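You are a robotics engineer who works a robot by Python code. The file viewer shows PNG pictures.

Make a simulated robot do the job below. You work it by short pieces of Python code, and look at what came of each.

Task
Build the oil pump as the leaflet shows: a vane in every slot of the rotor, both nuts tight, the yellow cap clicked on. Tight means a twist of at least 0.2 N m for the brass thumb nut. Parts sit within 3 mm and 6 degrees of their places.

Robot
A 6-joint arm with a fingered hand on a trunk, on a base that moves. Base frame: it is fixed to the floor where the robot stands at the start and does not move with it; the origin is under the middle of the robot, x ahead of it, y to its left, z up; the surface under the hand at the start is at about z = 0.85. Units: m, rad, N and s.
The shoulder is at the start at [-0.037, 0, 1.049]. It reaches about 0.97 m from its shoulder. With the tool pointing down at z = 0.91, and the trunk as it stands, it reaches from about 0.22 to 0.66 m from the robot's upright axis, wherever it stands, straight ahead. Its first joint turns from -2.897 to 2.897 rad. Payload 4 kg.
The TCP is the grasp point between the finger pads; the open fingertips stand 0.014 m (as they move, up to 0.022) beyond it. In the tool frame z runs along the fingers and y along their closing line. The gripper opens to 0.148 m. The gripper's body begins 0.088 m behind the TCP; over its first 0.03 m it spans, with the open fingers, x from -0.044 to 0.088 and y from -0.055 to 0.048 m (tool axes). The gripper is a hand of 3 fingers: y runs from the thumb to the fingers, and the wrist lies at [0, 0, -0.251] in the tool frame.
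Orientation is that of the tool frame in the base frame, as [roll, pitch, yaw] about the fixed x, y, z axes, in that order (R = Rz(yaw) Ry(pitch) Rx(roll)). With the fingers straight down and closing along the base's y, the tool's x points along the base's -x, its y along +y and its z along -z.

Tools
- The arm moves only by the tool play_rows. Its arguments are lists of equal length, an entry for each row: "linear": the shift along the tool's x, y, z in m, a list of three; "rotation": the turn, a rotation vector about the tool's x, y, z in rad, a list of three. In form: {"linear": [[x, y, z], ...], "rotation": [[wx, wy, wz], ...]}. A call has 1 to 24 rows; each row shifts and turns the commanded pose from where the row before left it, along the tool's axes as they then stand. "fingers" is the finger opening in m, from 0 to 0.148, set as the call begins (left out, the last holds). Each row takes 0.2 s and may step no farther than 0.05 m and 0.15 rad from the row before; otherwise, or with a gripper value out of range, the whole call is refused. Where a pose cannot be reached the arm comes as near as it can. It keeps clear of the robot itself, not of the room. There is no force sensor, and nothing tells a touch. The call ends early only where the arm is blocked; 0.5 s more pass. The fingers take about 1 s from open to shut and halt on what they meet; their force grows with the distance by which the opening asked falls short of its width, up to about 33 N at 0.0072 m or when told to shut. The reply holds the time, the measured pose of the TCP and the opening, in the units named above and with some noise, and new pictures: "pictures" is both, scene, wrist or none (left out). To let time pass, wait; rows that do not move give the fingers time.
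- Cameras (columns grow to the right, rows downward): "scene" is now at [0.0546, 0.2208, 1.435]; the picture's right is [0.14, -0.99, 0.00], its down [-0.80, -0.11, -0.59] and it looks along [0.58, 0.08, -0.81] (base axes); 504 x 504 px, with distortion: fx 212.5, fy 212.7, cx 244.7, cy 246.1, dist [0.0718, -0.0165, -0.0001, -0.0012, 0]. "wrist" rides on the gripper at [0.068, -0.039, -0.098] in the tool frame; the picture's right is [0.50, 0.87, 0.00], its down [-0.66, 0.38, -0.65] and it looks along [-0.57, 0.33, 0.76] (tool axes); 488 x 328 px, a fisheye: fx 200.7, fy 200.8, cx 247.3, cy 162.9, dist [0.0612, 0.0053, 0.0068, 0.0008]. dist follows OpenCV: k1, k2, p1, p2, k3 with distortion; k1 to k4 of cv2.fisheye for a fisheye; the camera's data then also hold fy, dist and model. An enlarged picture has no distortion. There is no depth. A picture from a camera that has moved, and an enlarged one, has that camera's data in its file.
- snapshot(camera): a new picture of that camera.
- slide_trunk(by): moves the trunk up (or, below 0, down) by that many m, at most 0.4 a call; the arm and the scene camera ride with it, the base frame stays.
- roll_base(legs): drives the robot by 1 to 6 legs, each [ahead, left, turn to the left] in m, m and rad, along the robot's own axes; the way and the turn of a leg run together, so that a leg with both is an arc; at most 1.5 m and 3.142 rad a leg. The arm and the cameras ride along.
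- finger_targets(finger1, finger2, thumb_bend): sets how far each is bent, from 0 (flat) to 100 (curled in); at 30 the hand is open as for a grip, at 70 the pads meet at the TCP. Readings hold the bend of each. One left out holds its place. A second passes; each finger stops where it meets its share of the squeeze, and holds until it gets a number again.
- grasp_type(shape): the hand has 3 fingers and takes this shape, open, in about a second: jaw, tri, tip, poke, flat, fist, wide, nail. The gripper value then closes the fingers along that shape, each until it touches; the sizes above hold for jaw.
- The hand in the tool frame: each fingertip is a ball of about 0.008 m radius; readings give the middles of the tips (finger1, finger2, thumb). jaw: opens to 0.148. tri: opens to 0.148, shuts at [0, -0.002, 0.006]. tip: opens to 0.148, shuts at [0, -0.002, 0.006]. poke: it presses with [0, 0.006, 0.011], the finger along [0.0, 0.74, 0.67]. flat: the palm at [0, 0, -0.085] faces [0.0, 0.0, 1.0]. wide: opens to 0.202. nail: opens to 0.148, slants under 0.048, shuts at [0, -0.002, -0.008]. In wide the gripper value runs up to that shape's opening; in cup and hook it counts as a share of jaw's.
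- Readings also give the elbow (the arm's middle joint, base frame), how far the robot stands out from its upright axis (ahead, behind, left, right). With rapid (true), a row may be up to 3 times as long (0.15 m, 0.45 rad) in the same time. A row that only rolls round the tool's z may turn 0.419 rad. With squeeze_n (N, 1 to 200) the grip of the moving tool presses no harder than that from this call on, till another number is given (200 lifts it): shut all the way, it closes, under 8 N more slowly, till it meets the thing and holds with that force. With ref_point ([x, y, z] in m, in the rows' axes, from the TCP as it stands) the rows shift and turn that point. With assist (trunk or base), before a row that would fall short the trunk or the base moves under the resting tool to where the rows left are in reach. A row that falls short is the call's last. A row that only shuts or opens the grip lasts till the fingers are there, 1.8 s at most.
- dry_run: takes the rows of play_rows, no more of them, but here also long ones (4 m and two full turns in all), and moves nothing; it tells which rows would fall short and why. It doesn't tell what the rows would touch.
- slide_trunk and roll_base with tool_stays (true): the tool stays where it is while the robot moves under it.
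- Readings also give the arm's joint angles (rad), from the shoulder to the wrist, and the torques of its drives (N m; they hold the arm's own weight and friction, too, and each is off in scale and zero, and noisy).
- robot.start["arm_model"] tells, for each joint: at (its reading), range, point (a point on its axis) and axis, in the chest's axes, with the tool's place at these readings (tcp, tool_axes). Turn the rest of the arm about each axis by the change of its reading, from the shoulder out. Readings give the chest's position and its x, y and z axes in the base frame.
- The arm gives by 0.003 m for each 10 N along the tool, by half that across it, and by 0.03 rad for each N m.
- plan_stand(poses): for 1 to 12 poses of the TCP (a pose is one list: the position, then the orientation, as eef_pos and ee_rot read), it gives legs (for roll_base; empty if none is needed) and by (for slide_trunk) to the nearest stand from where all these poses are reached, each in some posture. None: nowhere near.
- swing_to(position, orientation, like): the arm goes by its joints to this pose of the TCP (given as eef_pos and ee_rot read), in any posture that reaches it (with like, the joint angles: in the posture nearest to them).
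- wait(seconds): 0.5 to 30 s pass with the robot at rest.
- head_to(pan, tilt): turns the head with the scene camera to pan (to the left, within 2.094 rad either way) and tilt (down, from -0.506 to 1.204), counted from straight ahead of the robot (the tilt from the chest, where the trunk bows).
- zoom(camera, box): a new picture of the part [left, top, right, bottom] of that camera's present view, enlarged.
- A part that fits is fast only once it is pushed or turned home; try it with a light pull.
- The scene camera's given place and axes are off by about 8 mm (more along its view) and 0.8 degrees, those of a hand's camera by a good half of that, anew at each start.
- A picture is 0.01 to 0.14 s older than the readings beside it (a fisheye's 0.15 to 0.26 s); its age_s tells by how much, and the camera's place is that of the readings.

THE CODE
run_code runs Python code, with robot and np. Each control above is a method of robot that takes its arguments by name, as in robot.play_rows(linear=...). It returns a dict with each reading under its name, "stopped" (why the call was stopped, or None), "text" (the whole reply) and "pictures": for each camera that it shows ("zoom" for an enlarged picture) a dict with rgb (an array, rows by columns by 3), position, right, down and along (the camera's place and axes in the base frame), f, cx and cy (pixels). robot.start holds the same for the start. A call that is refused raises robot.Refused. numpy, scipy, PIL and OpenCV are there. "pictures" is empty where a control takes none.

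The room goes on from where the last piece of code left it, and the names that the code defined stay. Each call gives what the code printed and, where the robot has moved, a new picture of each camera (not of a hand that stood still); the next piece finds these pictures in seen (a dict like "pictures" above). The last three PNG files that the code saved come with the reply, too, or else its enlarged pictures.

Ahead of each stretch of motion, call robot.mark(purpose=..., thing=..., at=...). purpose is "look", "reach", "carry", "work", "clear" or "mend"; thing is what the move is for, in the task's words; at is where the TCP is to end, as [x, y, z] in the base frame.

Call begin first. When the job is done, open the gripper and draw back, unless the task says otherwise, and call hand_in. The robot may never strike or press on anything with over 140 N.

Request:
begin()

```text
The code runs in /workdir/runs/start0.
clock: 0.0
eef_pos: [0.3316, 0.1005, 1.1406]
ee_rot: [3.141, 0.0, -3.14]
opening: 0.148
shape: jaw
bend: [30.0, 30.0, 30.0]
fingertips: [[0.0709, 0.0405, 0.0059], [-0.0702, 0.0409, 0.006], [-0.0003, -0.0824, 0.0064]]
joint angles: [-0.325, -0.18, 0.0, 1.778, -0.058, 1.372, -1.239]
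joint torques: [-0.18, -8.48, -0.17, -7.51, 0.07, 0.04, 0.02]
elbow: [0.0005, -0.0098, 1.4221]
trunk travel left (down, up): [-0.2, 0.117]
robot x, y, heading: [-0.0036, -0.0004, 0.005]
stands out: [0.413, 0.309, 0.336, 0.26]
chest position: [-0.0661, -0.0002, 1.0544]
chest axes: [[0.9839, 0.0, -0.1789], [0.0, 1.0, 0.0], [0.1789, 0.0, 0.9839]]
head pan, tilt: [0.136, 0.944]
at 0 s; pictures: scene, wrist
```

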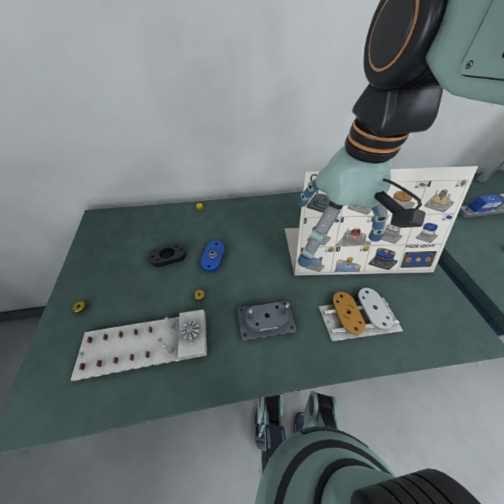

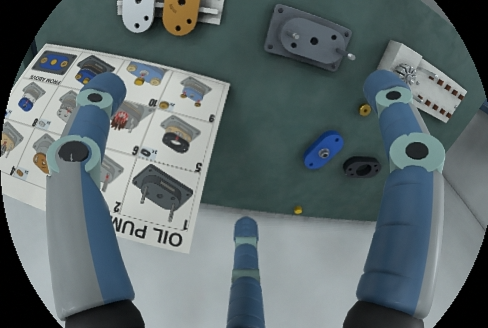

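```python
import numpy as np, cv2
from PIL import Image
print(robot.start.keys())
print(robot.start['arm_model'])
for k,v in robot.start['pictures'].items():
    print(k,{a:b for a,b in v.items() if a!='rgb'})
r=robot.zoom(camera='scene', box=[285,150,485,300])
print(r['text'])
print({a:b for a,b in r['pictures']['zoom'].items() if a!='rgb'}, r['pictures']['zoom']['rgb'].shape)
r=robot.zoom(camera='wrist', box=[0,30,240,270])
r=robot.zoom(camera='scene', box=[60,270,220,400])
```

```text
dict_keys(['stopped', 'text', 'clock', 'eef_pos', 'ee_rot', 'opening', 'shape', 'bend', 'fingertips', 'joint angles', 'joint torques', 'elbow', 'trunk travel left (down, up)', 'robot x, y, heading', 'stands out', 'chest position', 'chest axes', 'head pan, tilt', 'pictures', 'arm_model'])
{'at': [-0.32498, -0.17994, 0.0, 1.77919, -0.05847, 1.37183, -1.23936], 'range': [[-2.86234, 2.86234], [-1.46608, 2.05949], [0.0, 0.0], [0.03491, 2.56563], [-2.86234, 2.86234], [-2.00713, 2.00713], [-3.00197, 3.00197]], 'point': [[0.03, 0.0, -0.1675], [0.03, 0.0, 0.0], [0.011, -0.0064, 0.1105], [0.002, -0.0094, 0.3752], [0.1077, 0.0262, 0.41], [0.3304, 0.1012, 0.4033], [0.3429, 0.1012, 0.3345]], 'axis': [[0.0, 0.0, -1.0], [-0.3192, 0.9477, 0.0], [0.0, 0.0, 0.0], [-0.3192, 0.9477, 0.0], [0.9473, 0.3191, -0.0285], [-0.3202, 0.9455, -0.0583], [0.1791, 0.0, -0.9838]], 'slides': [False, False, False, False, False, False, False], 'tcp': [0.3753, 0.1012, 0.1567], 'tool_axes': [[-0.9838, -0.0001, -0.1791], [-0.0001, 1.0, 0.0], [0.1791, 0.0, -0.9838]]}
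scene {'position': array([0.0546, 0.2208, 1.435 ]), 'right': array([ 0.1361, -0.9907,  0.    ]), 'down': array([-0.8029, -0.1103, -0.5858]), 'along': array([ 0.5803,  0.0798, -0.8105]), 'f': 212.5, 'cx': 244.7, 'cy': 246.1, 'fy': 212.7, 'dist': array([ 0.0718, -0.0165, -0.0001, -0.0012,  0.    ]), 'model': 'radial', 'age_s': 0.023}
wrist {'position': array([0.2625, 0.0619, 1.2391]), 'right': array([-5.002e-01,  8.659e-01,  2.000e-04]), 'down': array([0.6557, 0.3786, 0.6532]), 'along': array([ 0.5656,  0.3268, -0.7571]), 'f': 200.7, 'cx': 247.3, 'cy': 162.9, 'fy': 200.8, 'dist': array([0.0612, 0.0053, 0.0068, 0.0008]), 'model': 'fisheye', 'age_s': 0.203}
2.69 times; it has an f, cx and cy of its own
{'position': array([0.0546, 0.2208, 1.435 ]), 'right': array([ 0.1361, -0.9907,  0.    ]), 'down': array([-0.8029, -0.1103, -0.5858]), 'along': array([ 0.5803,  0.0798, -0.8105]), 'f': 571.1, 'cx': -107.0, 'cy': 307.0, 'age_s': 0.023} (504, 504, 3)
at 0 s; pictures: 002_zoom.png, 003_zoom.png, 004_zoom.png
```

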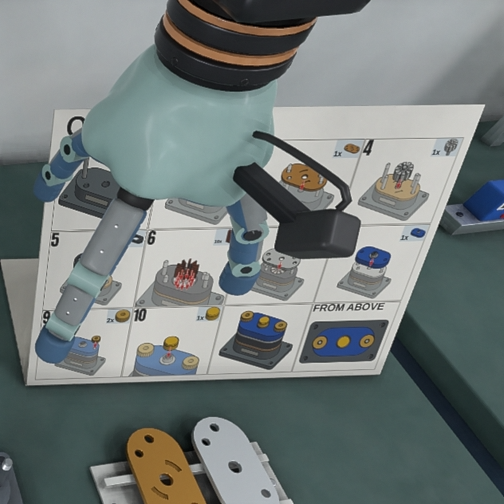

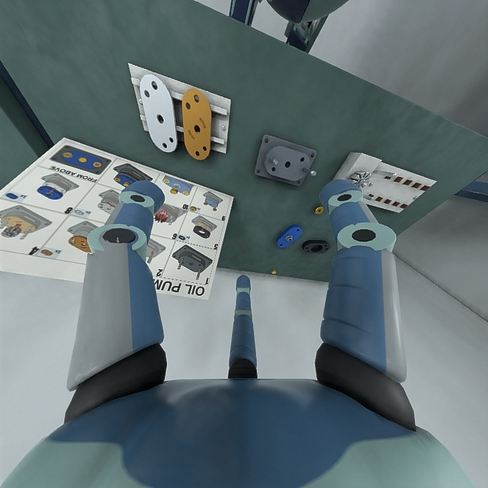

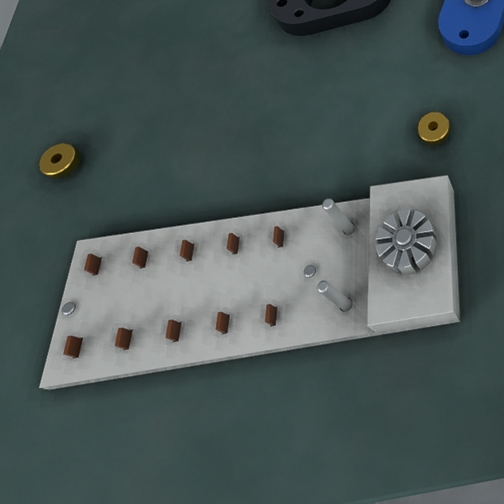

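```python
import os
def Z(cam, box, name=None, up=1):
    r=robot.zoom(camera=cam, box=[int(b) for b in box])
    p=r['pictures']['zoom']
    return p
def save(img,name,up=1):
    im=Image.fromarray(np.ascontiguousarray(img))
    if up!=1: im=im.resize((int(im.width*up),int(im.height*up)),Image.LANCZOS)
    im.save(name)
def grid(ims,nc):
    h=max(i.shape[0] for i in ims); w=max(i.shape[1] for i in ims)
    nr=(len(ims)+nc-1)//nc
    out=np.zeros((nr*h,nc*w,3),np.uint8)
    for k,i in enumerate(ims):
        out[(k//nc)*h:(k//nc)*h+i.shape[0],(k%nc)*w:(k%nc)*w+i.shape[1]]=i
    return out
ims=[]
for b in [[295,160,379,244],[385,160,469,244],[290,200,374,284],[365,200,449,284]]:
    ims.append(Z('scene',b)['rgb'])
save(grid(ims,2),'a.png',1.3)
ims=[]
for b in [[120,160,210,250],[40,140,130,230],[0,90,90,180],[130,80,220,170],[110,50,200,140],[20,40,110,130]]:
    ims.append(Z('wrist',b)['rgb'][::-1,::-1])
save(grid(ims,3),'b.png',1.2)
```

```text
at 0 s; pictures: a.png, b.png
```

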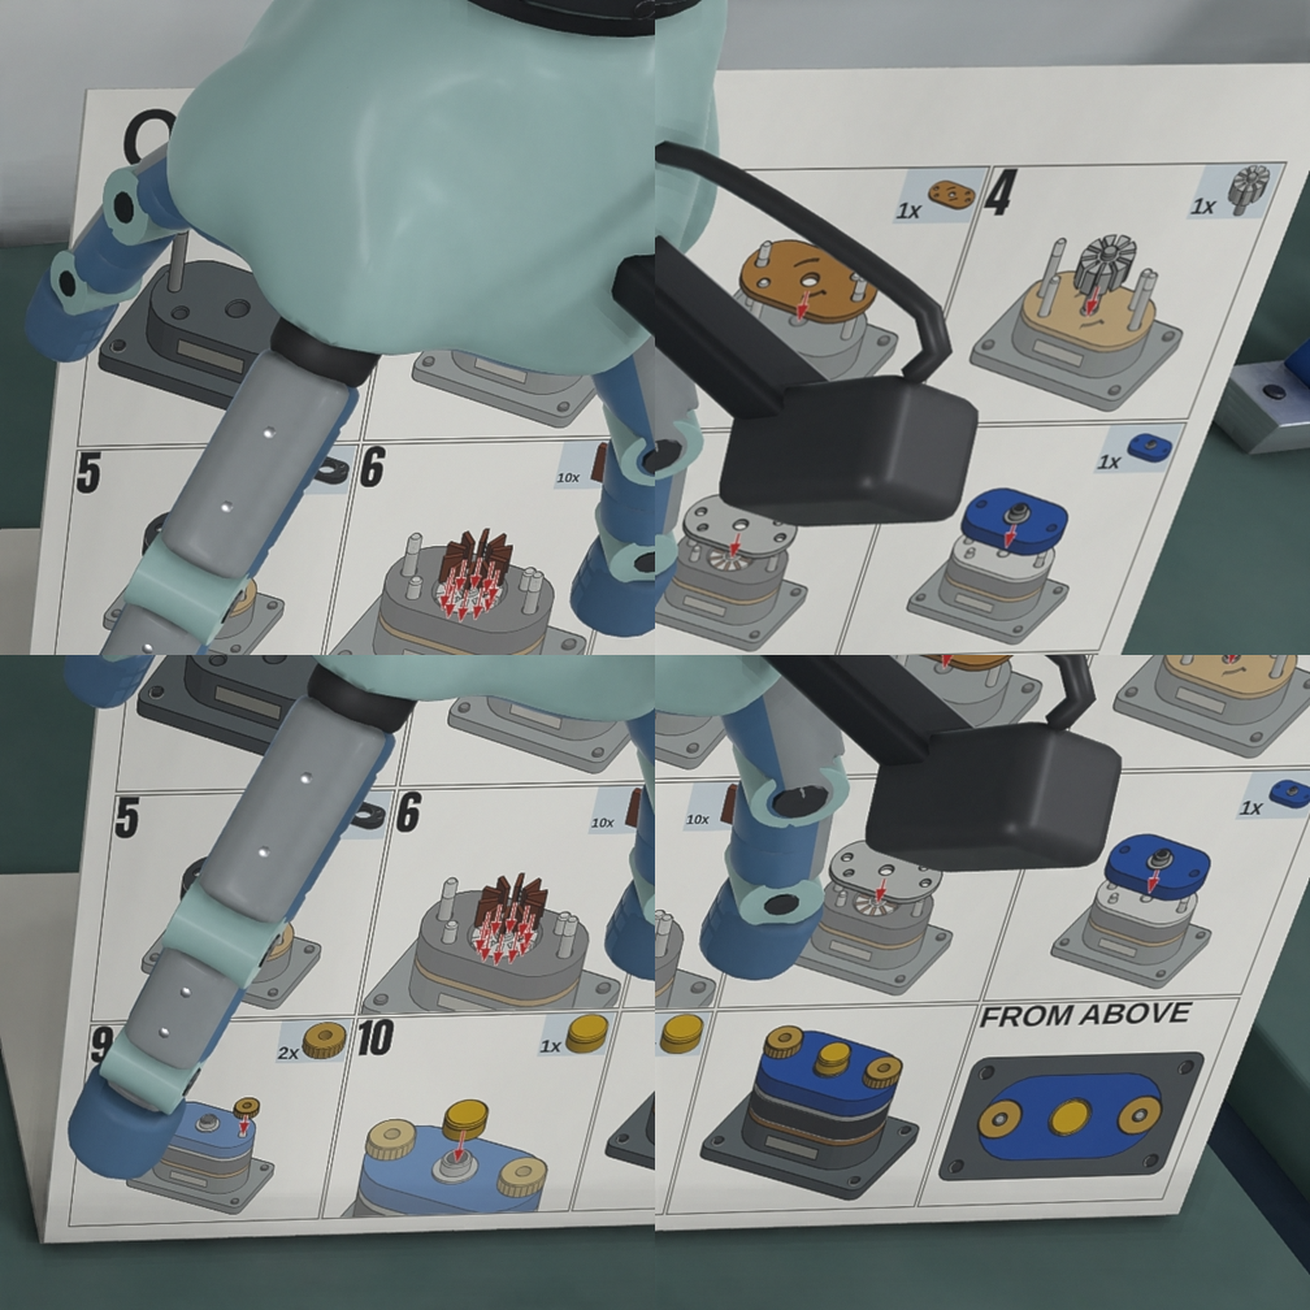

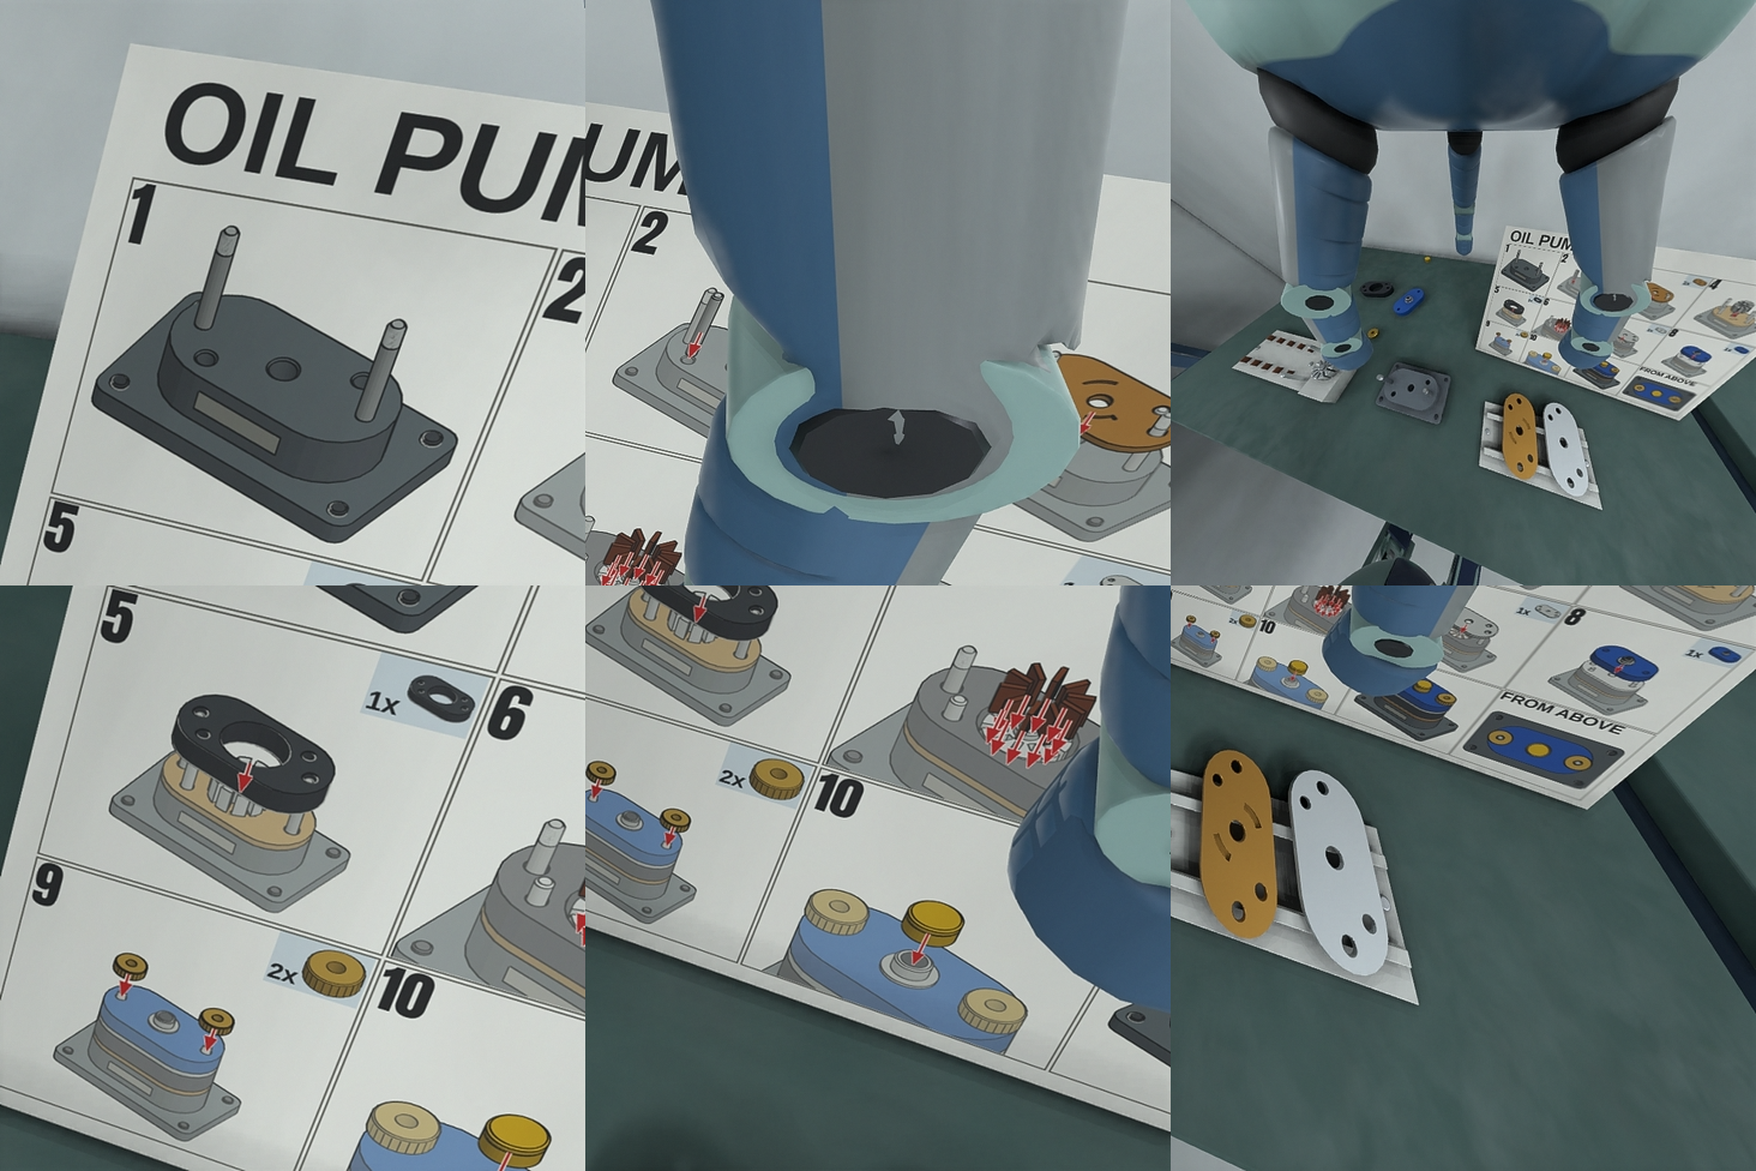

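```python
ims=[]
S0={}
for n,b in dict(base=[225,280,309,364],plates=[315,270,405,360],rotor=[140,290,224,374],vanes=[70,305,160,395],ring=[145,215,229,299],nut=[45,265,129,349]).items():
    p=Z('scene',b); S0[n]=p; ims.append(p['rgb'])
save(grid(ims[:4],2),'a.png',1.6)
save(grid(ims[4:],2),'b.png',1.6)
W0={}
ims=[]
for n,b in dict(base=[260,0,360,90],ring=[295,110,385,200],rotor=[380,35,470,125],plates=[120,0,225,60]).items():
    p=Z('wrist',b); W0[n]=p; ims.append(p['rgb'])
    print(n,{a:b for a,b in p.items() if a!='rgb'})
save(grid(ims,2),'c.png',1.6)
```

```text
base {'position': array([0.2625, 0.0619, 1.2391]), 'right': array([-5.002e-01,  8.659e-01,  2.000e-04]), 'down': array([0.6557, 0.3786, 0.6532]), 'along': array([ 0.5656,  0.3268, -0.7571]), 'f': 674.6, 'cx': -35.4, 'cy': 742.2, 'age_s': 0.203}
ring {'position': array([0.2625, 0.0619, 1.2391]), 'right': array([-5.002e-01,  8.659e-01,  2.000e-04]), 'down': array([0.6557, 0.3786, 0.6532]), 'along': array([ 0.5656,  0.3268, -0.7571]), 'f': 867.3, 'cx': -209.6, 'cy': 284.7, 'age_s': 0.203}
rotor {'position': array([0.2625, 0.0619, 1.2391]), 'right': array([-5.002e-01,  8.659e-01,  2.000e-04]), 'down': array([0.6557, 0.3786, 0.6532]), 'along': array([ 0.5656,  0.3268, -0.7571]), 'f': 253.2, 'cx': -55.1, 'cy': 542.7, 'age_s': 0.203}
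plates {'position': array([0.2625, 0.0619, 1.2391]), 'right': array([-5.002e-01,  8.659e-01,  2.000e-04]), 'down': array([0.6557, 0.3786, 0.6532]), 'along': array([ 0.5656,  0.3268, -0.7571]), 'f': 635.2, 'cx': 564.2, 'cy': 780.5, 'age_s': 0.203}
at 0 s; pictures: a.png, b.png, c.png
```

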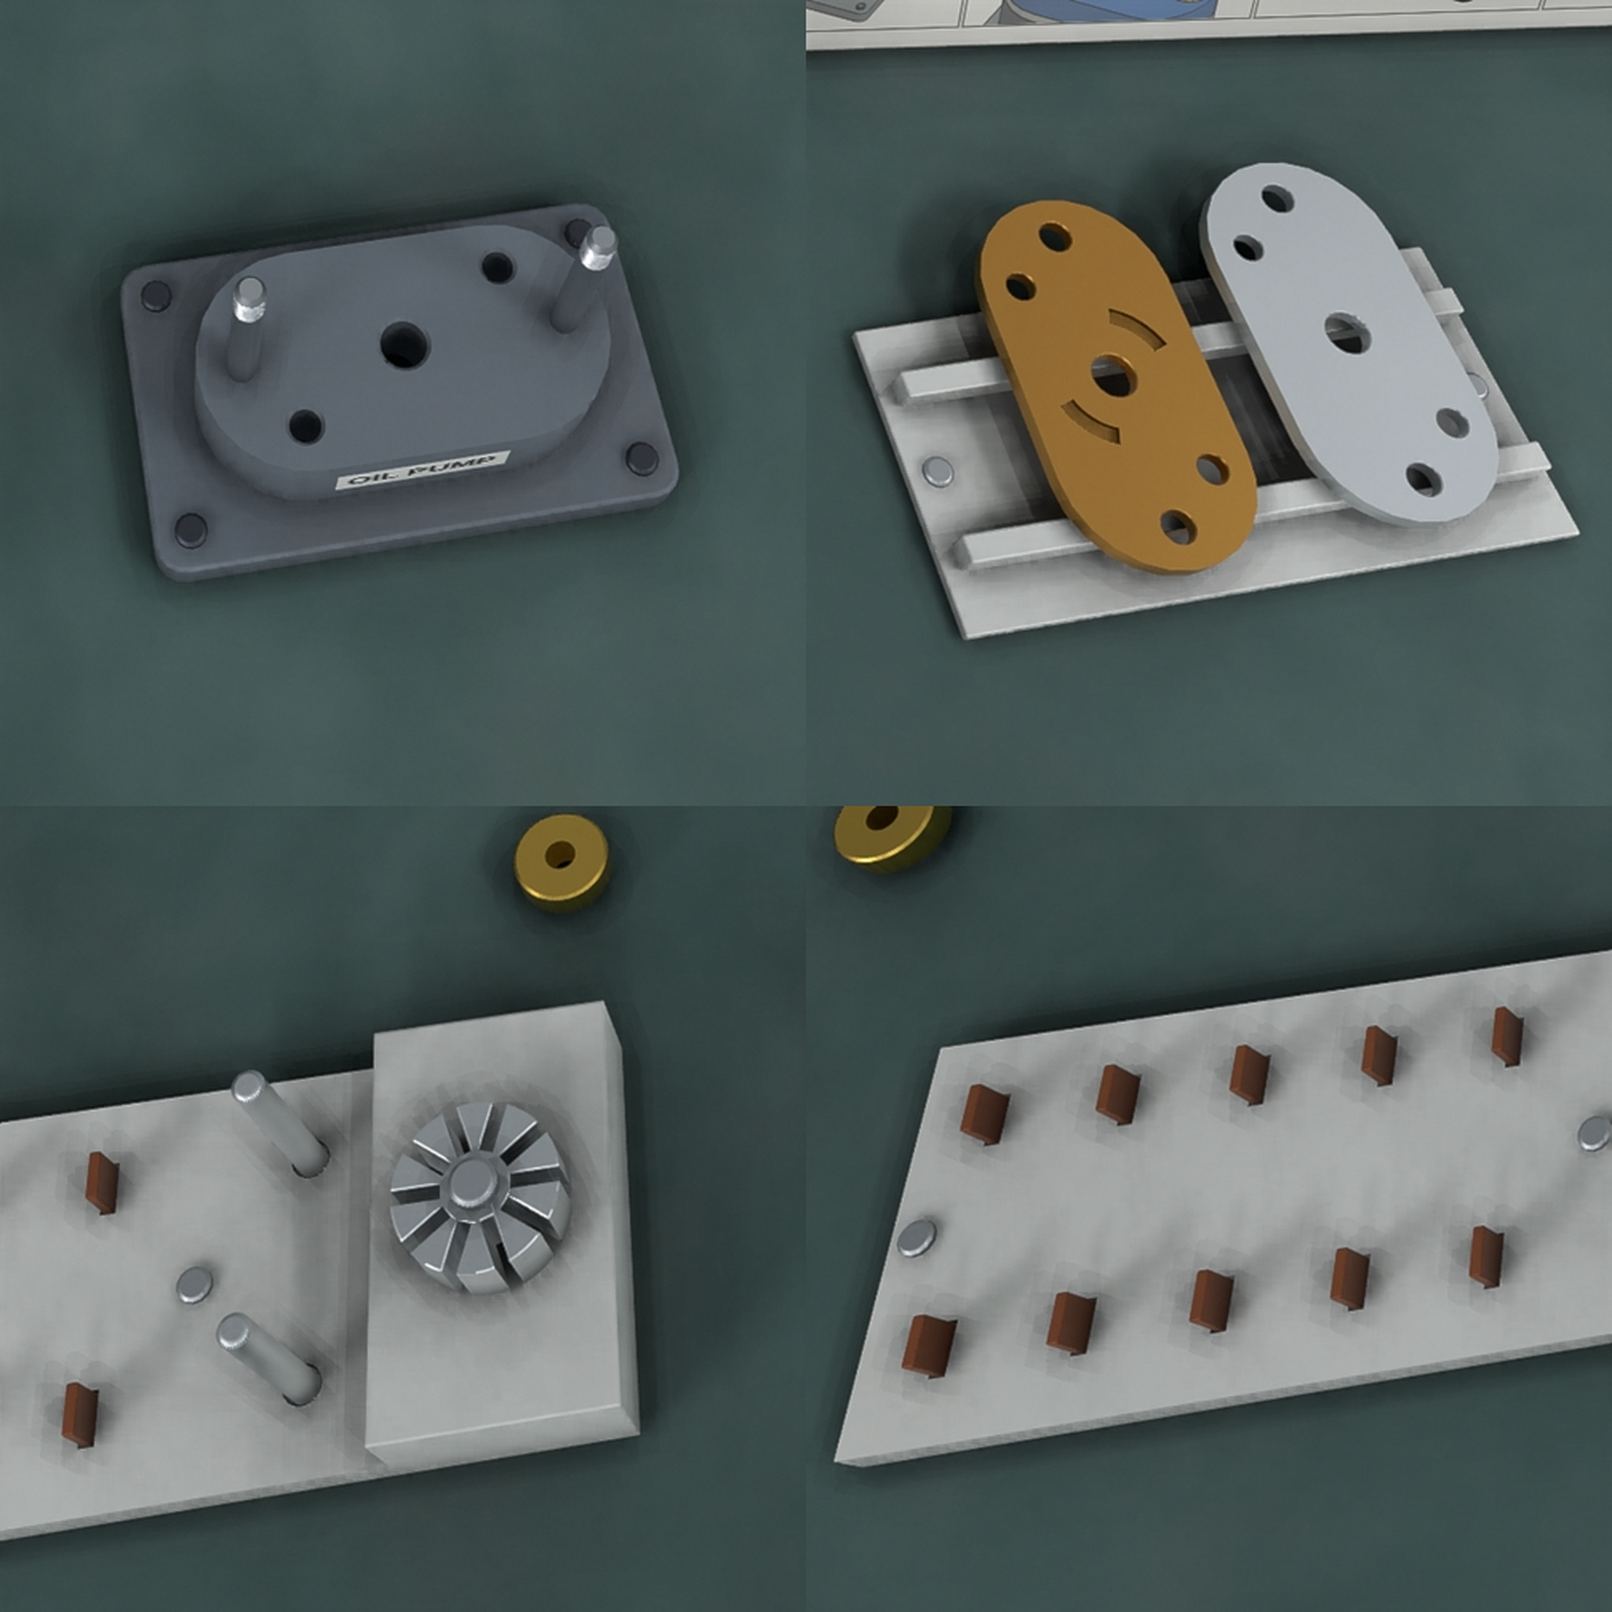

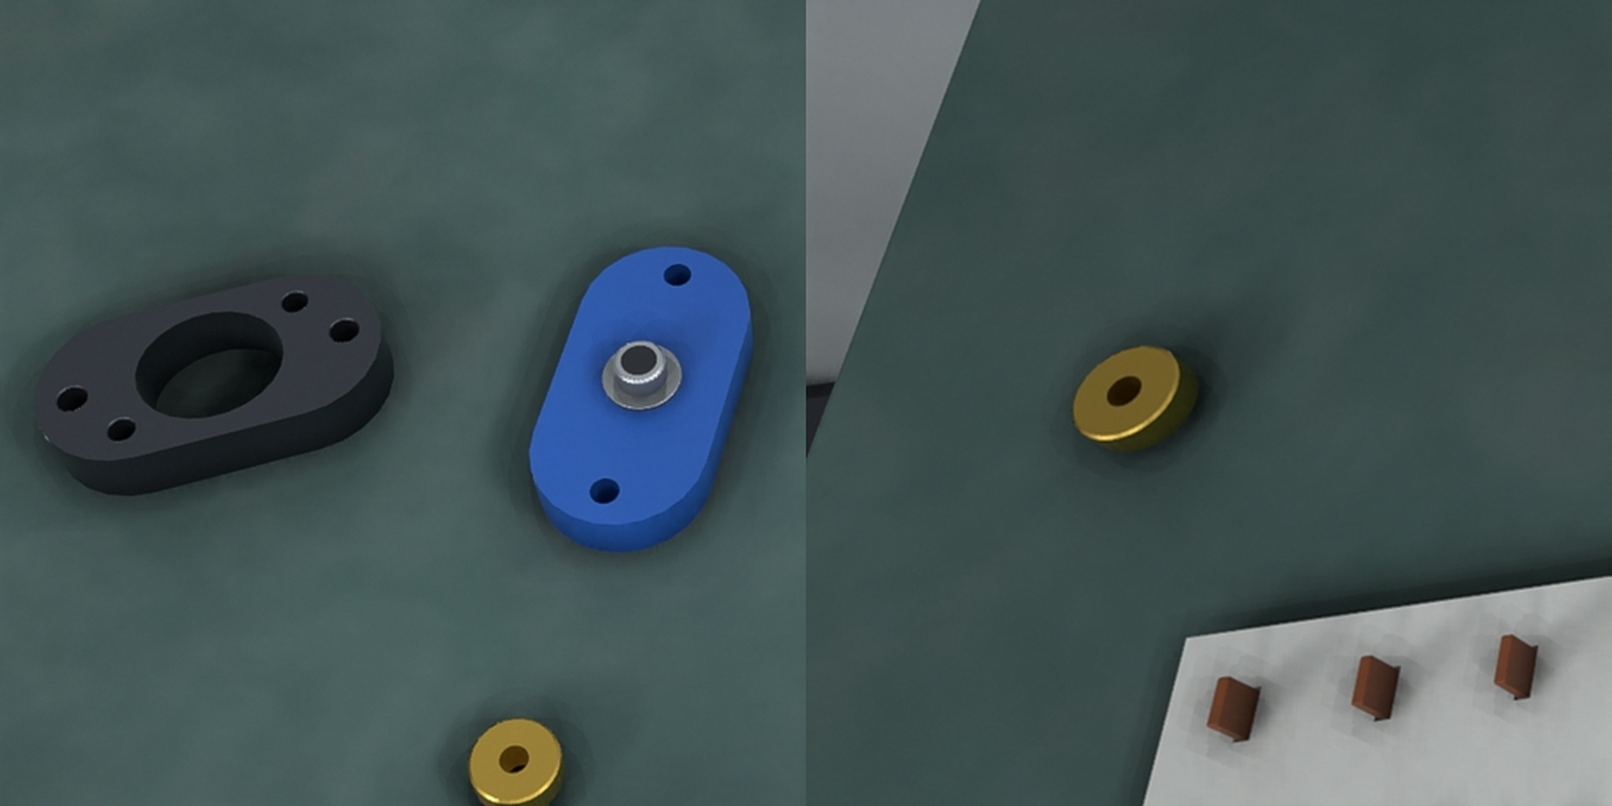

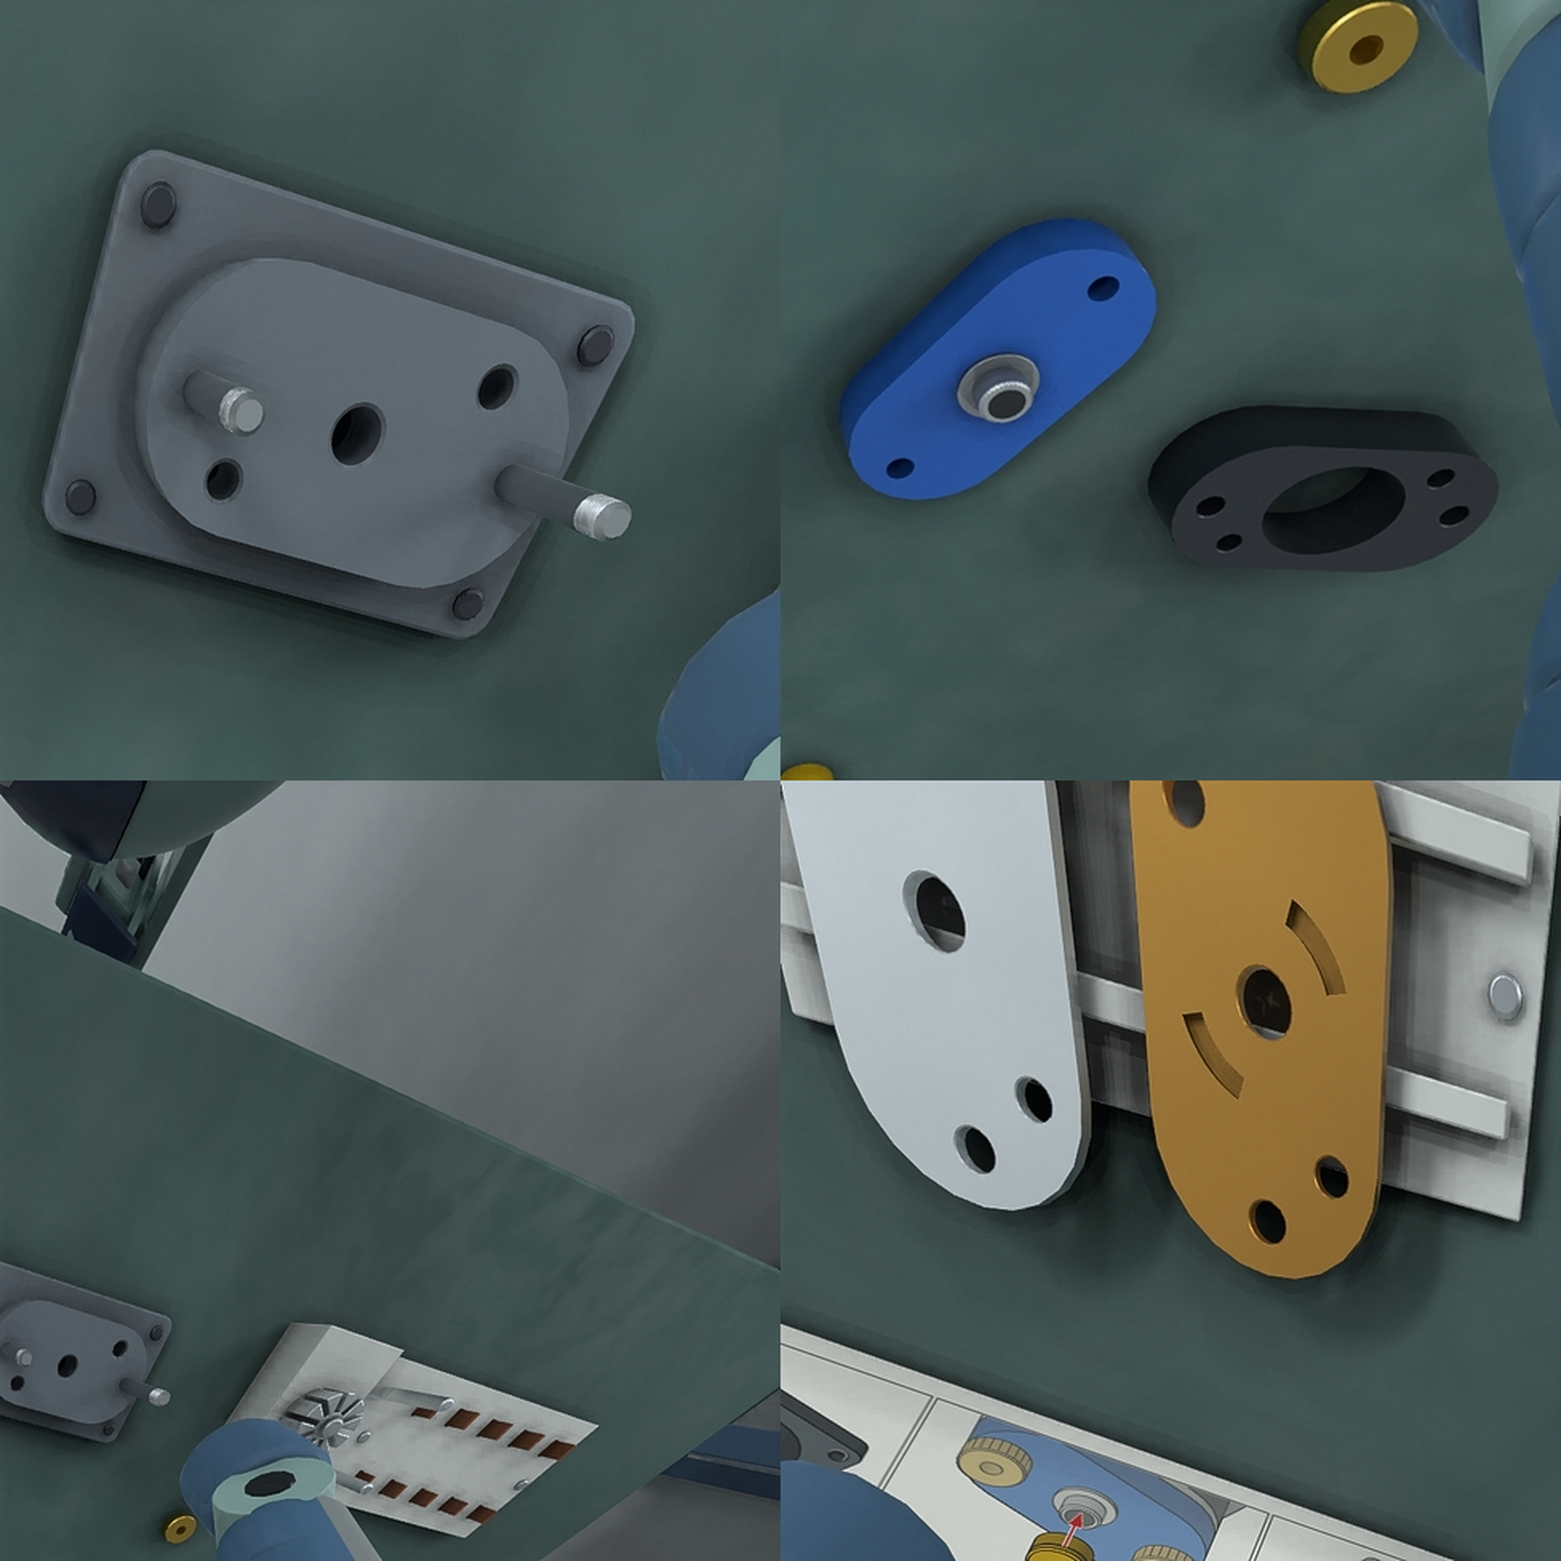

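```python
from scipy.spatial.transform import Rotation as Rot
from scipy.optimize import least_squares
np.set_printoptions(precision=4,suppress=True,linewidth=160)
def ray(p,u,v):
    d=p['right']*(u-p['cx'])/p['f']+p['down']*(v-p['cy'])/p['f']+p['along']
    return np.array(p['position']),d/np.linalg.norm(d)
def onz(p,u,v,z):
    o,d=ray(p,u,v); return o+d*(z-o[2])/d[2]
def tri(rays):
    A=np.zeros((3,3));b=np.zeros(3)
    for o,d in rays:
        M=np.eye(3)-np.outer(d,d);A+=M;b+=M@o
    x=np.linalg.solve(A,b)
    return x,[np.linalg.norm(np.cross(x-o,d)) for o,d in rays]
def proj(p,X):
    X=np.atleast_2d(X)-p['position']
    z=X@p['along']
    return np.stack([p['cx']+p['f']*(X@p['right'])/z,p['cy']+p['f']*(X@p['down'])/z],-1)
s=1.6
pairs=dict(center=((405,345),(358,433)),dL=((307,426),(497,386)),dR=((498,268),(224,479)),sLtop=((249,291),(612,519)),sRtop=((603,240),(248,414)),
 b1=((155,295),(468,605)),b2=((190,529),(597,345)),b3=((642,458),(158,203)),b4=((578,231),(80,497)))
for k,(a,b) in pairs.items():
    print(k,*tri([ray(S0['base'],a[0]/s,a[1]/s),ray(W0['base'],b[0]/s,b[1]/s)]))
pairs=dict(blueN=((604,491),(1103,289)),blueF=((677,274),(900,468)),spout=((639,359),(1005,403)),r1=((71,398),(1454,515)),r2=((121,429),(1441,478)),r3=((294,301),(1229,542)),r4=((344,330),(1210,505)),nut=((514,759),(1366,49)))
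for k,(a,b) in pairs.items():
    print(k,*tri([ray(S0['ring'],a[0]/s,a[1]/s),ray(W0['ring'],(b[0]-781)/s,b[1]/s)]))
pairs=dict(bc=((1114,375),(1264,1002)),bF=((1055,237),(1267,1221)),bF2=((1020,287),(1331,1176)),gc=((1347,332),(934,911)),gF=((1277,199),(974,1149)),gF2=((1248,248),(1033,1099)))
for k,(a,b) in pairs.items():
    print(k,*tri([ray(S0['plates'],(a[0]-806)/s,a[1]/s),ray(W0['plates'],(b[0]-781)/s,(b[1]-781)/s)]))
pairs=dict(rot=((473,1181),(332,1423)),dN=((232,1331),(447,1404)),dF=((248,1085),(367,1488)),screw=((194,1284),(363,1437)))
for k,(a,b) in pairs.items():
    print(k,*tri([ray(S0['rotor'],(a[0])/s,(a[1]-806)/s),ray(W0['rotor'],(b[0])/s,(b[1]-781)/s)]))
```

```text
center [0.2398 0.1841 0.8737] [np.float64(0.004325927089091164), np.float64(0.004325927089091138)]
dL [0.2136 0.2083 0.8768] [np.float64(0.004527431757468135), np.float64(0.0045274317574681535)]
dR [0.2669 0.1597 0.8689] [np.float64(0.004051586043497413), np.float64(0.004051586043497522)]
sLtop [0.2262 0.2275 0.9387] [np.float64(0.0037976968336004406), np.float64(0.0037976968336004345)]
sRtop [0.2538 0.1402 0.9321] [np.float64(0.004070559120721015), np.float64(0.00407055912072099)]
b1 [0.2538 0.2565 0.8471] [np.float64(0.0033665285548454727), np.float64(0.0033665285548453955)]
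b2 [0.1894 0.236  0.8511] [np.float64(0.004979470799437877), np.float64(0.004979470799437884)]
b3 [0.2274 0.1121 0.8417] [np.float64(0.006220073593851428), np.float64(0.006220073593851415)]
b4 [0.2942 0.1323 0.8348] [np.float64(0.004699355652811779), np.float64(0.004699355652811799)]
blueN [0.3774 0.3797 0.8553] [np.float64(0.00010676180584062104), np.float64(0.0001067618058406609)]
blueF [0.4704 0.3761 0.8533] [np.float64(0.0014016093476495047), np.float64(0.0014016093476495726)]
spout [0.424  0.3775 0.8656] [np.float64(0.0005209666790223904), np.float64(0.000520966679022201)]
r1 [0.3807 0.5586 0.8673] [np.float64(0.000802412527801758), np.float64(0.000802412527801837)]
r2 [0.3715 0.5378 0.8673] [np.float64(0.000709416202849443), np.float64(0.0007094162028494685)]
r3 [0.4316 0.5003 0.8648] [np.float64(0.00022731104439662543), np.float64(0.00022731104439656464)]
r4 [0.4228 0.48   0.8637] [np.float64(0.0001039552045489339), np.float64(0.00010395520454899325)]
nut [0.281  0.3834 0.8553] [np.float64(0.0021120792310584707), np.float64(0.0021120792310584608)]
bc [ 0.2967 -0.0472  0.8364] [np.float64(0.008766010552402854), np.float64(0.008766010552402859)]
bF [ 0.3471 -0.0387  0.8223] [np.float64(0.007614212937106892), np.float64(0.007614212937106873)]
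bF2 [ 0.3254 -0.0232  0.8273] [np.float64(0.007636523450282165), np.float64(0.007636523450282088)]
gc [ 0.3213 -0.1228  0.841 ] [np.float64(0.010778701275068206), np.float64(0.010778701275068199)]
gF [ 0.3736 -0.1186  0.8217] [np.float64(0.010015194201587349), np.float64(0.010015194201587346)]
gF2 [ 0.3516 -0.1029  0.8264] [np.float64(0.009725493675683575), np.float64(0.0097254936756835)]
rot [0.1719 0.3648 0.9091] [np.float64(0.005376160256964436), np.float64(0.005376160256964501)]
dN [0.1299 0.4068 0.9227] [np.float64(0.004351280037286517), np.float64(0.004351280037286487)]
dF [0.1846 0.4235 0.9222] [np.float64(0.003668455906588646), np.float64(0.0036684559065884273)]
screw [0.1493 0.4443 0.8585] [np.float64(0.004442722114442668), np.float64(0.00444272211444251)]
at 0 s; pictures: none, as the robot has not moved
```

```python
sc=robot.start['pictures']['scene']
def sray(p,u,v):
    K=np.array([[p['f'],0,p['cx']],[0,p['fy'],p['cy']],[0,0,1]])
    x=cv2.undistortPoints(np.array([[[u,v]]],float),K,np.array(p['dist'])).ravel()
    d=p['right']*x[0]+p['down']*x[1]+p['along']
    return np.array(p['position']),d/np.linalg.norm(d)
def sonz(p,u,v,z):
    o,d=sray(p,u,v); return o+d*(z-o[2])/d[2]
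for n,(u,v) in dict(cap=(199,206),nut2=(79,306),nut1=(199,295),ring=(167,255),blue=(212,255),vaneA=(82,366),vaneB=(90,339),edge1=(0,452),edge2=(504,357),edge3=(260,397),c1=(86,210),leafL=(294,275),leafR=(434,272)).items():
    print(n,sonz(sc,u,v,0.85))
import time
rs=[robot.snapshot(camera='wrist') for i in range(3)]
for r in rs:
    print(r.keys()); print(r['pictures']['wrist']['position'],r['pictures']['wrist']['right'],r['pictures']['wrist']['along'], r.get('eef_pos'))
print(rs[0]['text'])
for nm,P in dict(cap=[0.56,0.45,0.865],nut2=[0.2,0.69,0.865],vane=[0.08,0.6,0.875],pump=[0.24,0.18,0.9],pumphi=[0.24,0.18,1.0]).items():
    print(nm,robot.plan_stand(poses=[P+[np.pi,0,np.pi]])['text'])
```

```text
cap [0.6404 0.4814 0.85  ]
nut2 [0.2122 0.6987 0.85  ]
nut1 [0.2826 0.3856 0.85  ]
ring [0.4034 0.5247 0.85  ]
blue [0.423 0.38  0.85 ]
vaneA [0.0805 0.6068 0.85  ]
vaneB [0.137  0.6224 0.85  ]
edge1 [-0.0701  0.6743  0.85  ]
edge2 [ 0.2382 -0.3698  0.85  ]
edge3 [0.0724 0.189  0.85  ]
c1 [0.5571 0.8851 0.85  ]
leafL [0.3854 0.113  0.85  ]
leafR [ 0.4558 -0.2988  0.85  ]
dict_keys(['stopped', 'text', 'taken', 'pictures'])
[0.2625 0.0619 1.2391] [-0.5002  0.8659  0.0002] [ 0.5656  0.3268 -0.7571] None
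dict_keys(['stopped', 'text', 'taken', 'pictures'])
[0.2625 0.0619 1.2391] [-0.5002  0.8659  0.0002] [ 0.5656  0.3268 -0.7571] None
dict_keys(['stopped', 'text', 'taken', 'pictures'])
[0.2625 0.0619 1.2391] [-0.5002  0.8659  0.0002] [ 0.5656  0.3268 -0.7571] None
taken
cap legs: [[0.075, 0.3, 0.0], [0.0, 0.0, 0.262]]
by: -0.1
nut2 legs: [[0.0, 0.225, 0.0]]
by: 0.0
vane legs: [[0.0, 0.075, 0.0]]
by: 0.0
pump legs: []
by: 0.0
pumphi legs: []
by: 0.0
at 0 s; pictures: scene, wrist
```

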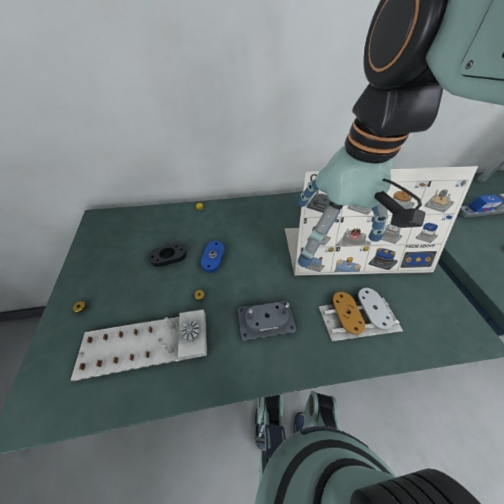

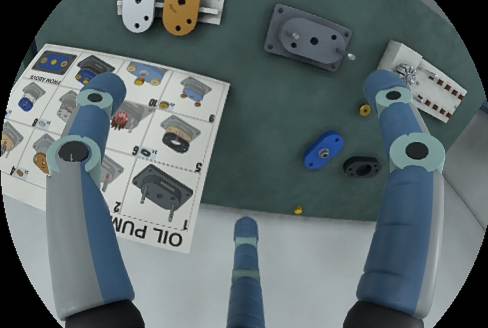

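```python
o=[np.pi,0,np.pi+0.29]
P=dict(pump=[0.24,0.18,0.88],pumphi=[0.24,0.18,1.0],grey=[0.32,-0.12,0.865],vane=[0.08,0.6,0.875],vane2=[0.137,0.62,0.875],rotor=[0.17,0.365,0.89],ring=[0.40,0.52,0.865],blue=[0.42,0.38,0.865],nut2=[0.21,0.70,0.86])
print(robot.plan_stand(poses=[v+o for v in P.values()])['text'])
print(robot.plan_stand(poses=[v+o for v in P.values()]+[[0.635,0.478,0.86]+o])['text'])
print(robot.plan_stand(poses=[P['pumphi']+o,[0.24,0.18,0.94]+o,[0.635,0.478,0.86]+o])['text'])
am=robot.start['arm_model']
def fk(q):
    T=np.eye(4);T[:3,3]=am['tcp'];T[:3,:3]=np.array(am['tool_axes']).T
    for i in range(6,-1,-1):
        ax=np.array(am['axis'][i]);
        if np.linalg.norm(ax)<0.5: continue
        R=Rot.from_rotvec(ax/np.linalg.norm(ax)*(q[i]-am['at'][i])).as_matrix();p=np.array(am['point'][i])
        M=np.eye(4);M[:3,:3]=R;M[:3,3]=p-R@p
        T=M@T
    return T
def Rdown(psi):  # psi: world yaw offset from the start orientation
    return Rot.from_euler('xyz',[np.pi,0,np.pi+psi]).as_matrix()
def ik(pos,R,chest_p,chest_R,q0):
    rg=np.array(am['range']);idx=[0,1,3,4,5,6]
    def f(x):
        q=np.zeros(7);q[idx]=x;T=fk(q)
        return np.r_[chest_R@T[:3,3]+chest_p-pos,0.3*Rot.from_matrix(chest_R@T[:3,:3]@R.T).as_rotvec()]
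    s=least_squares(f,np.array(q0)[idx]);q=np.zeros(7);q[idx]=s.x
    return q,np.linalg.norm(s.fun)
cp=np.array(robot.start['chest position']);cR=np.array(robot.start['chest axes']).T
P['cap']=[0.635,0.478,0.86]
for (u,v) in [(0,0.2),(0,0.28)]:
    th=0.288;Rb=Rot.from_euler('z',th).as_matrix();b=Rb@np.array([u,v,0]);print('stand',b)
    for k,p in P.items():
        q,e=ik(np.array(p),Rdown(th),b+Rb@cp,Rb@cR,am['at']);print(k,q,round(e,4))
```

```text
legs: [[0.0, 0.15, 0.0]]
by: 0.0
legs: None
by: None
legs: [[0.15, 0.075, 0.0], [0.0, 0.0, 0.262]]
by: -0.1
stand [-0.0568  0.1918  0.    ]
pump [ 0.3097  0.0498  0.      2.3723  0.1043  0.5505 -1.965 ] 0.0
pumphi [ 0.3321 -0.1914  0.      2.2228  0.0721  0.9412 -1.9406] 0.0
grey [ 0.9464  0.4904  0.      1.773   0.2071  0.7831 -2.6574] 0.0
vane [-0.9259  0.3546  0.      1.9805 -0.2213  0.7098 -0.4839] 0.0
vane2 [-0.831   0.4261  0.      1.8264 -0.1898  0.7762 -0.6118] 0.0
rotor [-0.3468  0.0025  0.      2.4003 -0.1126  0.5723 -1.1346] 0.0
ring [-0.3266  0.622   0.      1.3953 -0.0705  0.955  -1.2085] 0.0
blue [-0.0858  0.5008  0.      1.615  -0.0206  0.8467 -1.4729] 0.0
nut2 [-0.7771  0.6775  0.      1.3831 -0.1541  0.9577 -0.7128] 0.0
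cap [-0.1029  1.2112  0.      0.2107 -0.0187  1.4366 -1.4691] 0.0487
stand [-0.0795  0.2685  0.    ]
pump [ 0.5318  0.1257  0.      2.2756  0.1635  0.5911 -2.2318] 0.0
pumphi [ 0.5651 -0.097   0.      2.133   0.1174  0.9564 -2.1966] 0.0
grey [ 1.0289  0.6461  0.      1.4966  0.1946  0.9146 -2.7123] 0.0
vane [-0.7992  0.224   0.      2.1809 -0.2219  0.6223 -0.5986] 0.0
vane2 [-0.704   0.3034  0.      2.0217 -0.1837  0.687  -0.7323] 0.0
rotor [-0.0775 -0.0397  0.      2.4476 -0.0264  0.5545 -1.4723] 0.0
ring [-0.1901  0.5679  0.      1.4894 -0.043   0.908  -1.3574] 0.0
blue [ 0.0659  0.4989  0.      1.6182  0.0156  0.8451 -1.6461] 0.0
nut2 [-0.6701  0.5443  0.      1.6201 -0.1497  0.8413 -0.8085] 0.0
cap [ 0.0024  1.2099  0.      0.2108  0.0003  1.4434 -1.5732] 0.0457
at 0 s; pictures: scene, wrist
```

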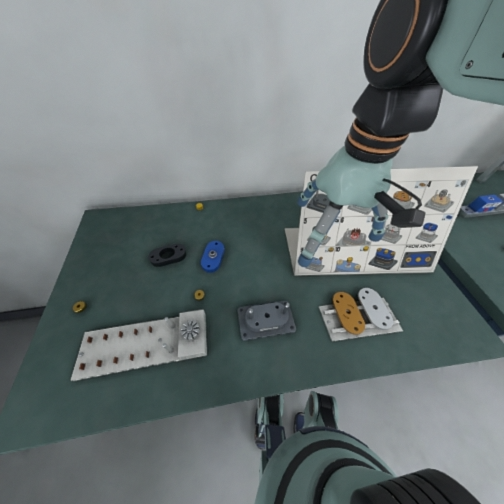

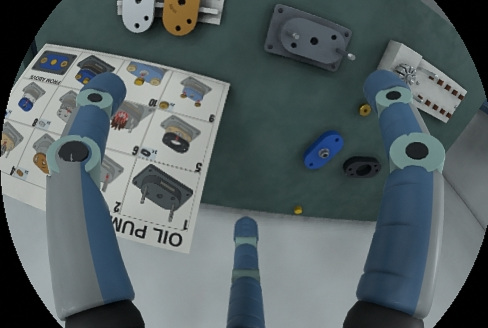

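```python
th=0.288
D=np.array([-0.100,0.231])
c,s_=np.cos(-th/2),np.sin(-th/2)
d=np.array([[c,-s_],[s_,c]])@D/(np.sin(th/2)/(th/2))
print(d)
robot.mark(purpose='reach',thing='dowel pins',at=[0.19,0.42,1.14])
r=robot.roll_base(legs=[[float(d[0]),float(d[1]),th]])
print(r['text'])
last=r
```

```text
[-0.066   0.2438]
clock: 2.9
eef_pos: [0.1894, 0.421, 1.1404]
ee_rot: [-3.141, 0.0, -2.855]
opening: 0.148
shape: jaw
bend: [30.0, 30.0, 30.0]
fingertips: [[0.0709, 0.0405, 0.0059], [-0.0702, 0.0409, 0.006], [-0.0003, -0.0824, 0.0064]]
joint angles: [-0.325, -0.18, 0.0, 1.778, -0.059, 1.372, -1.239]
joint torques: [0.16, -8.5, -0.17, -7.33, 0.18, 0.07, -0.01]
elbow: [-0.0943, 0.2228, 1.4223]
trunk travel left (down, up): [-0.2, 0.117]
robot x, y, heading: [-0.1005, 0.2346, 0.29]
stands out: [0.413, 0.309, 0.335, 0.26]
chest position: [-0.1637, 0.2124, 1.0543]
chest axes: [[0.9438, 0.2779, -0.179], [-0.2824, 0.9593, 0.0005], [0.1719, 0.0501, 0.9838]]
head pan, tilt: [0.136, 0.944]
at 3 s; pictures: scene, wrist
```

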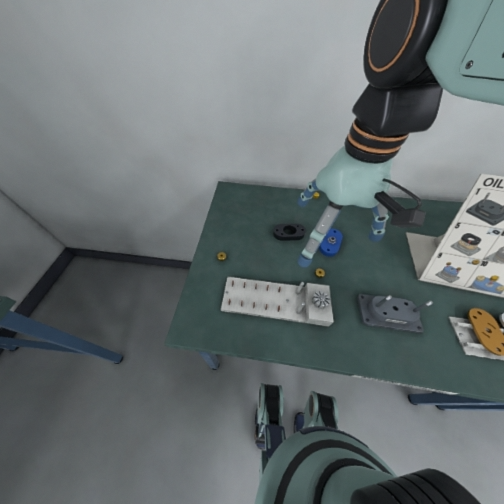

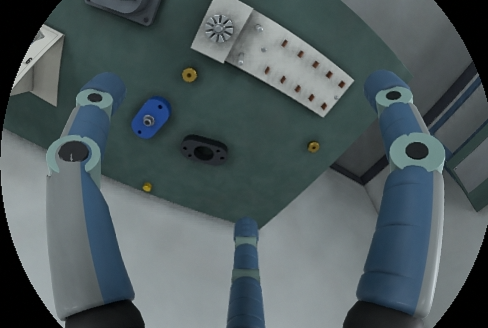

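```python
import pickle
robot.mark(purpose='look',thing='leaflet and pump base',at=[0.19,0.42,1.14])
r=robot.head_to(pan=-0.55,tilt=0.9)
print(r['text']); last=r
sp=r['pictures']['scene']; print({a:b for a,b in sp.items() if a!='rgb'})
wp=robot.snapshot(camera='wrist')['pictures']['wrist']; print({a:b for a,b in wp.items() if a!='rgb'})
```

```text
clock: 4.3
eef_pos: [0.1896, 0.4211, 1.1403]
ee_rot: [-3.141, 0.0, -2.855]
opening: 0.148
shape: jaw
bend: [30.0, 30.0, 30.0]
fingertips: [[0.0709, 0.0405, 0.0059], [-0.0702, 0.0409, 0.006], [-0.0003, -0.0824, 0.0064]]
joint angles: [-0.325, -0.18, 0.0, 1.778, -0.058, 1.372, -1.239]
joint torques: [-0.12, -8.58, -0.07, -7.42, 0.07, 0.07, 0.02]
elbow: [-0.0943, 0.2228, 1.4223]
trunk travel left (down, up): [-0.2, 0.117]
robot x, y, heading: [-0.1007, 0.2349, 0.29]
stands out: [0.413, 0.309, 0.357, 0.26]
chest position: [-0.1638, 0.2114, 1.0535]
chest axes: [[0.9438, 0.2779, -0.1789], [-0.2825, 0.9593, 0.0], [0.1716, 0.0505, 0.9839]]
head pan, tilt: [-0.548, 0.901]
{'position': array([-0.1022,  0.4047,  1.4386]), 'right': array([-0.2595, -0.9657,  0.    ]), 'down': array([-0.7566,  0.2033, -0.6214]), 'along': array([ 0.6001, -0.1612, -0.7835]), 'f': 212.5, 'cx': 244.7, 'cy': 246.1, 'fy': 212.7, 'dist': array([ 0.0718, -0.0165, -0.0001, -0.0012,  0.    ]), 'model': 'radial', 'age_s': 0.027}
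{'position': array([0.136 , 0.3646, 1.2397]), 'right': array([-0.7244,  0.6892, -0.0011]), 'down': array([0.521 , 0.5486, 0.654 ]), 'along': array([ 0.4514,  0.4732, -0.7565]), 'f': 200.7, 'cx': 247.3, 'cy': 162.9, 'fy': 200.8, 'dist': array([0.0612, 0.0053, 0.0068, 0.0008]), 'model': 'fisheye', 'age_s': 0.207}
at 4 s; pictures: scene, wrist
```

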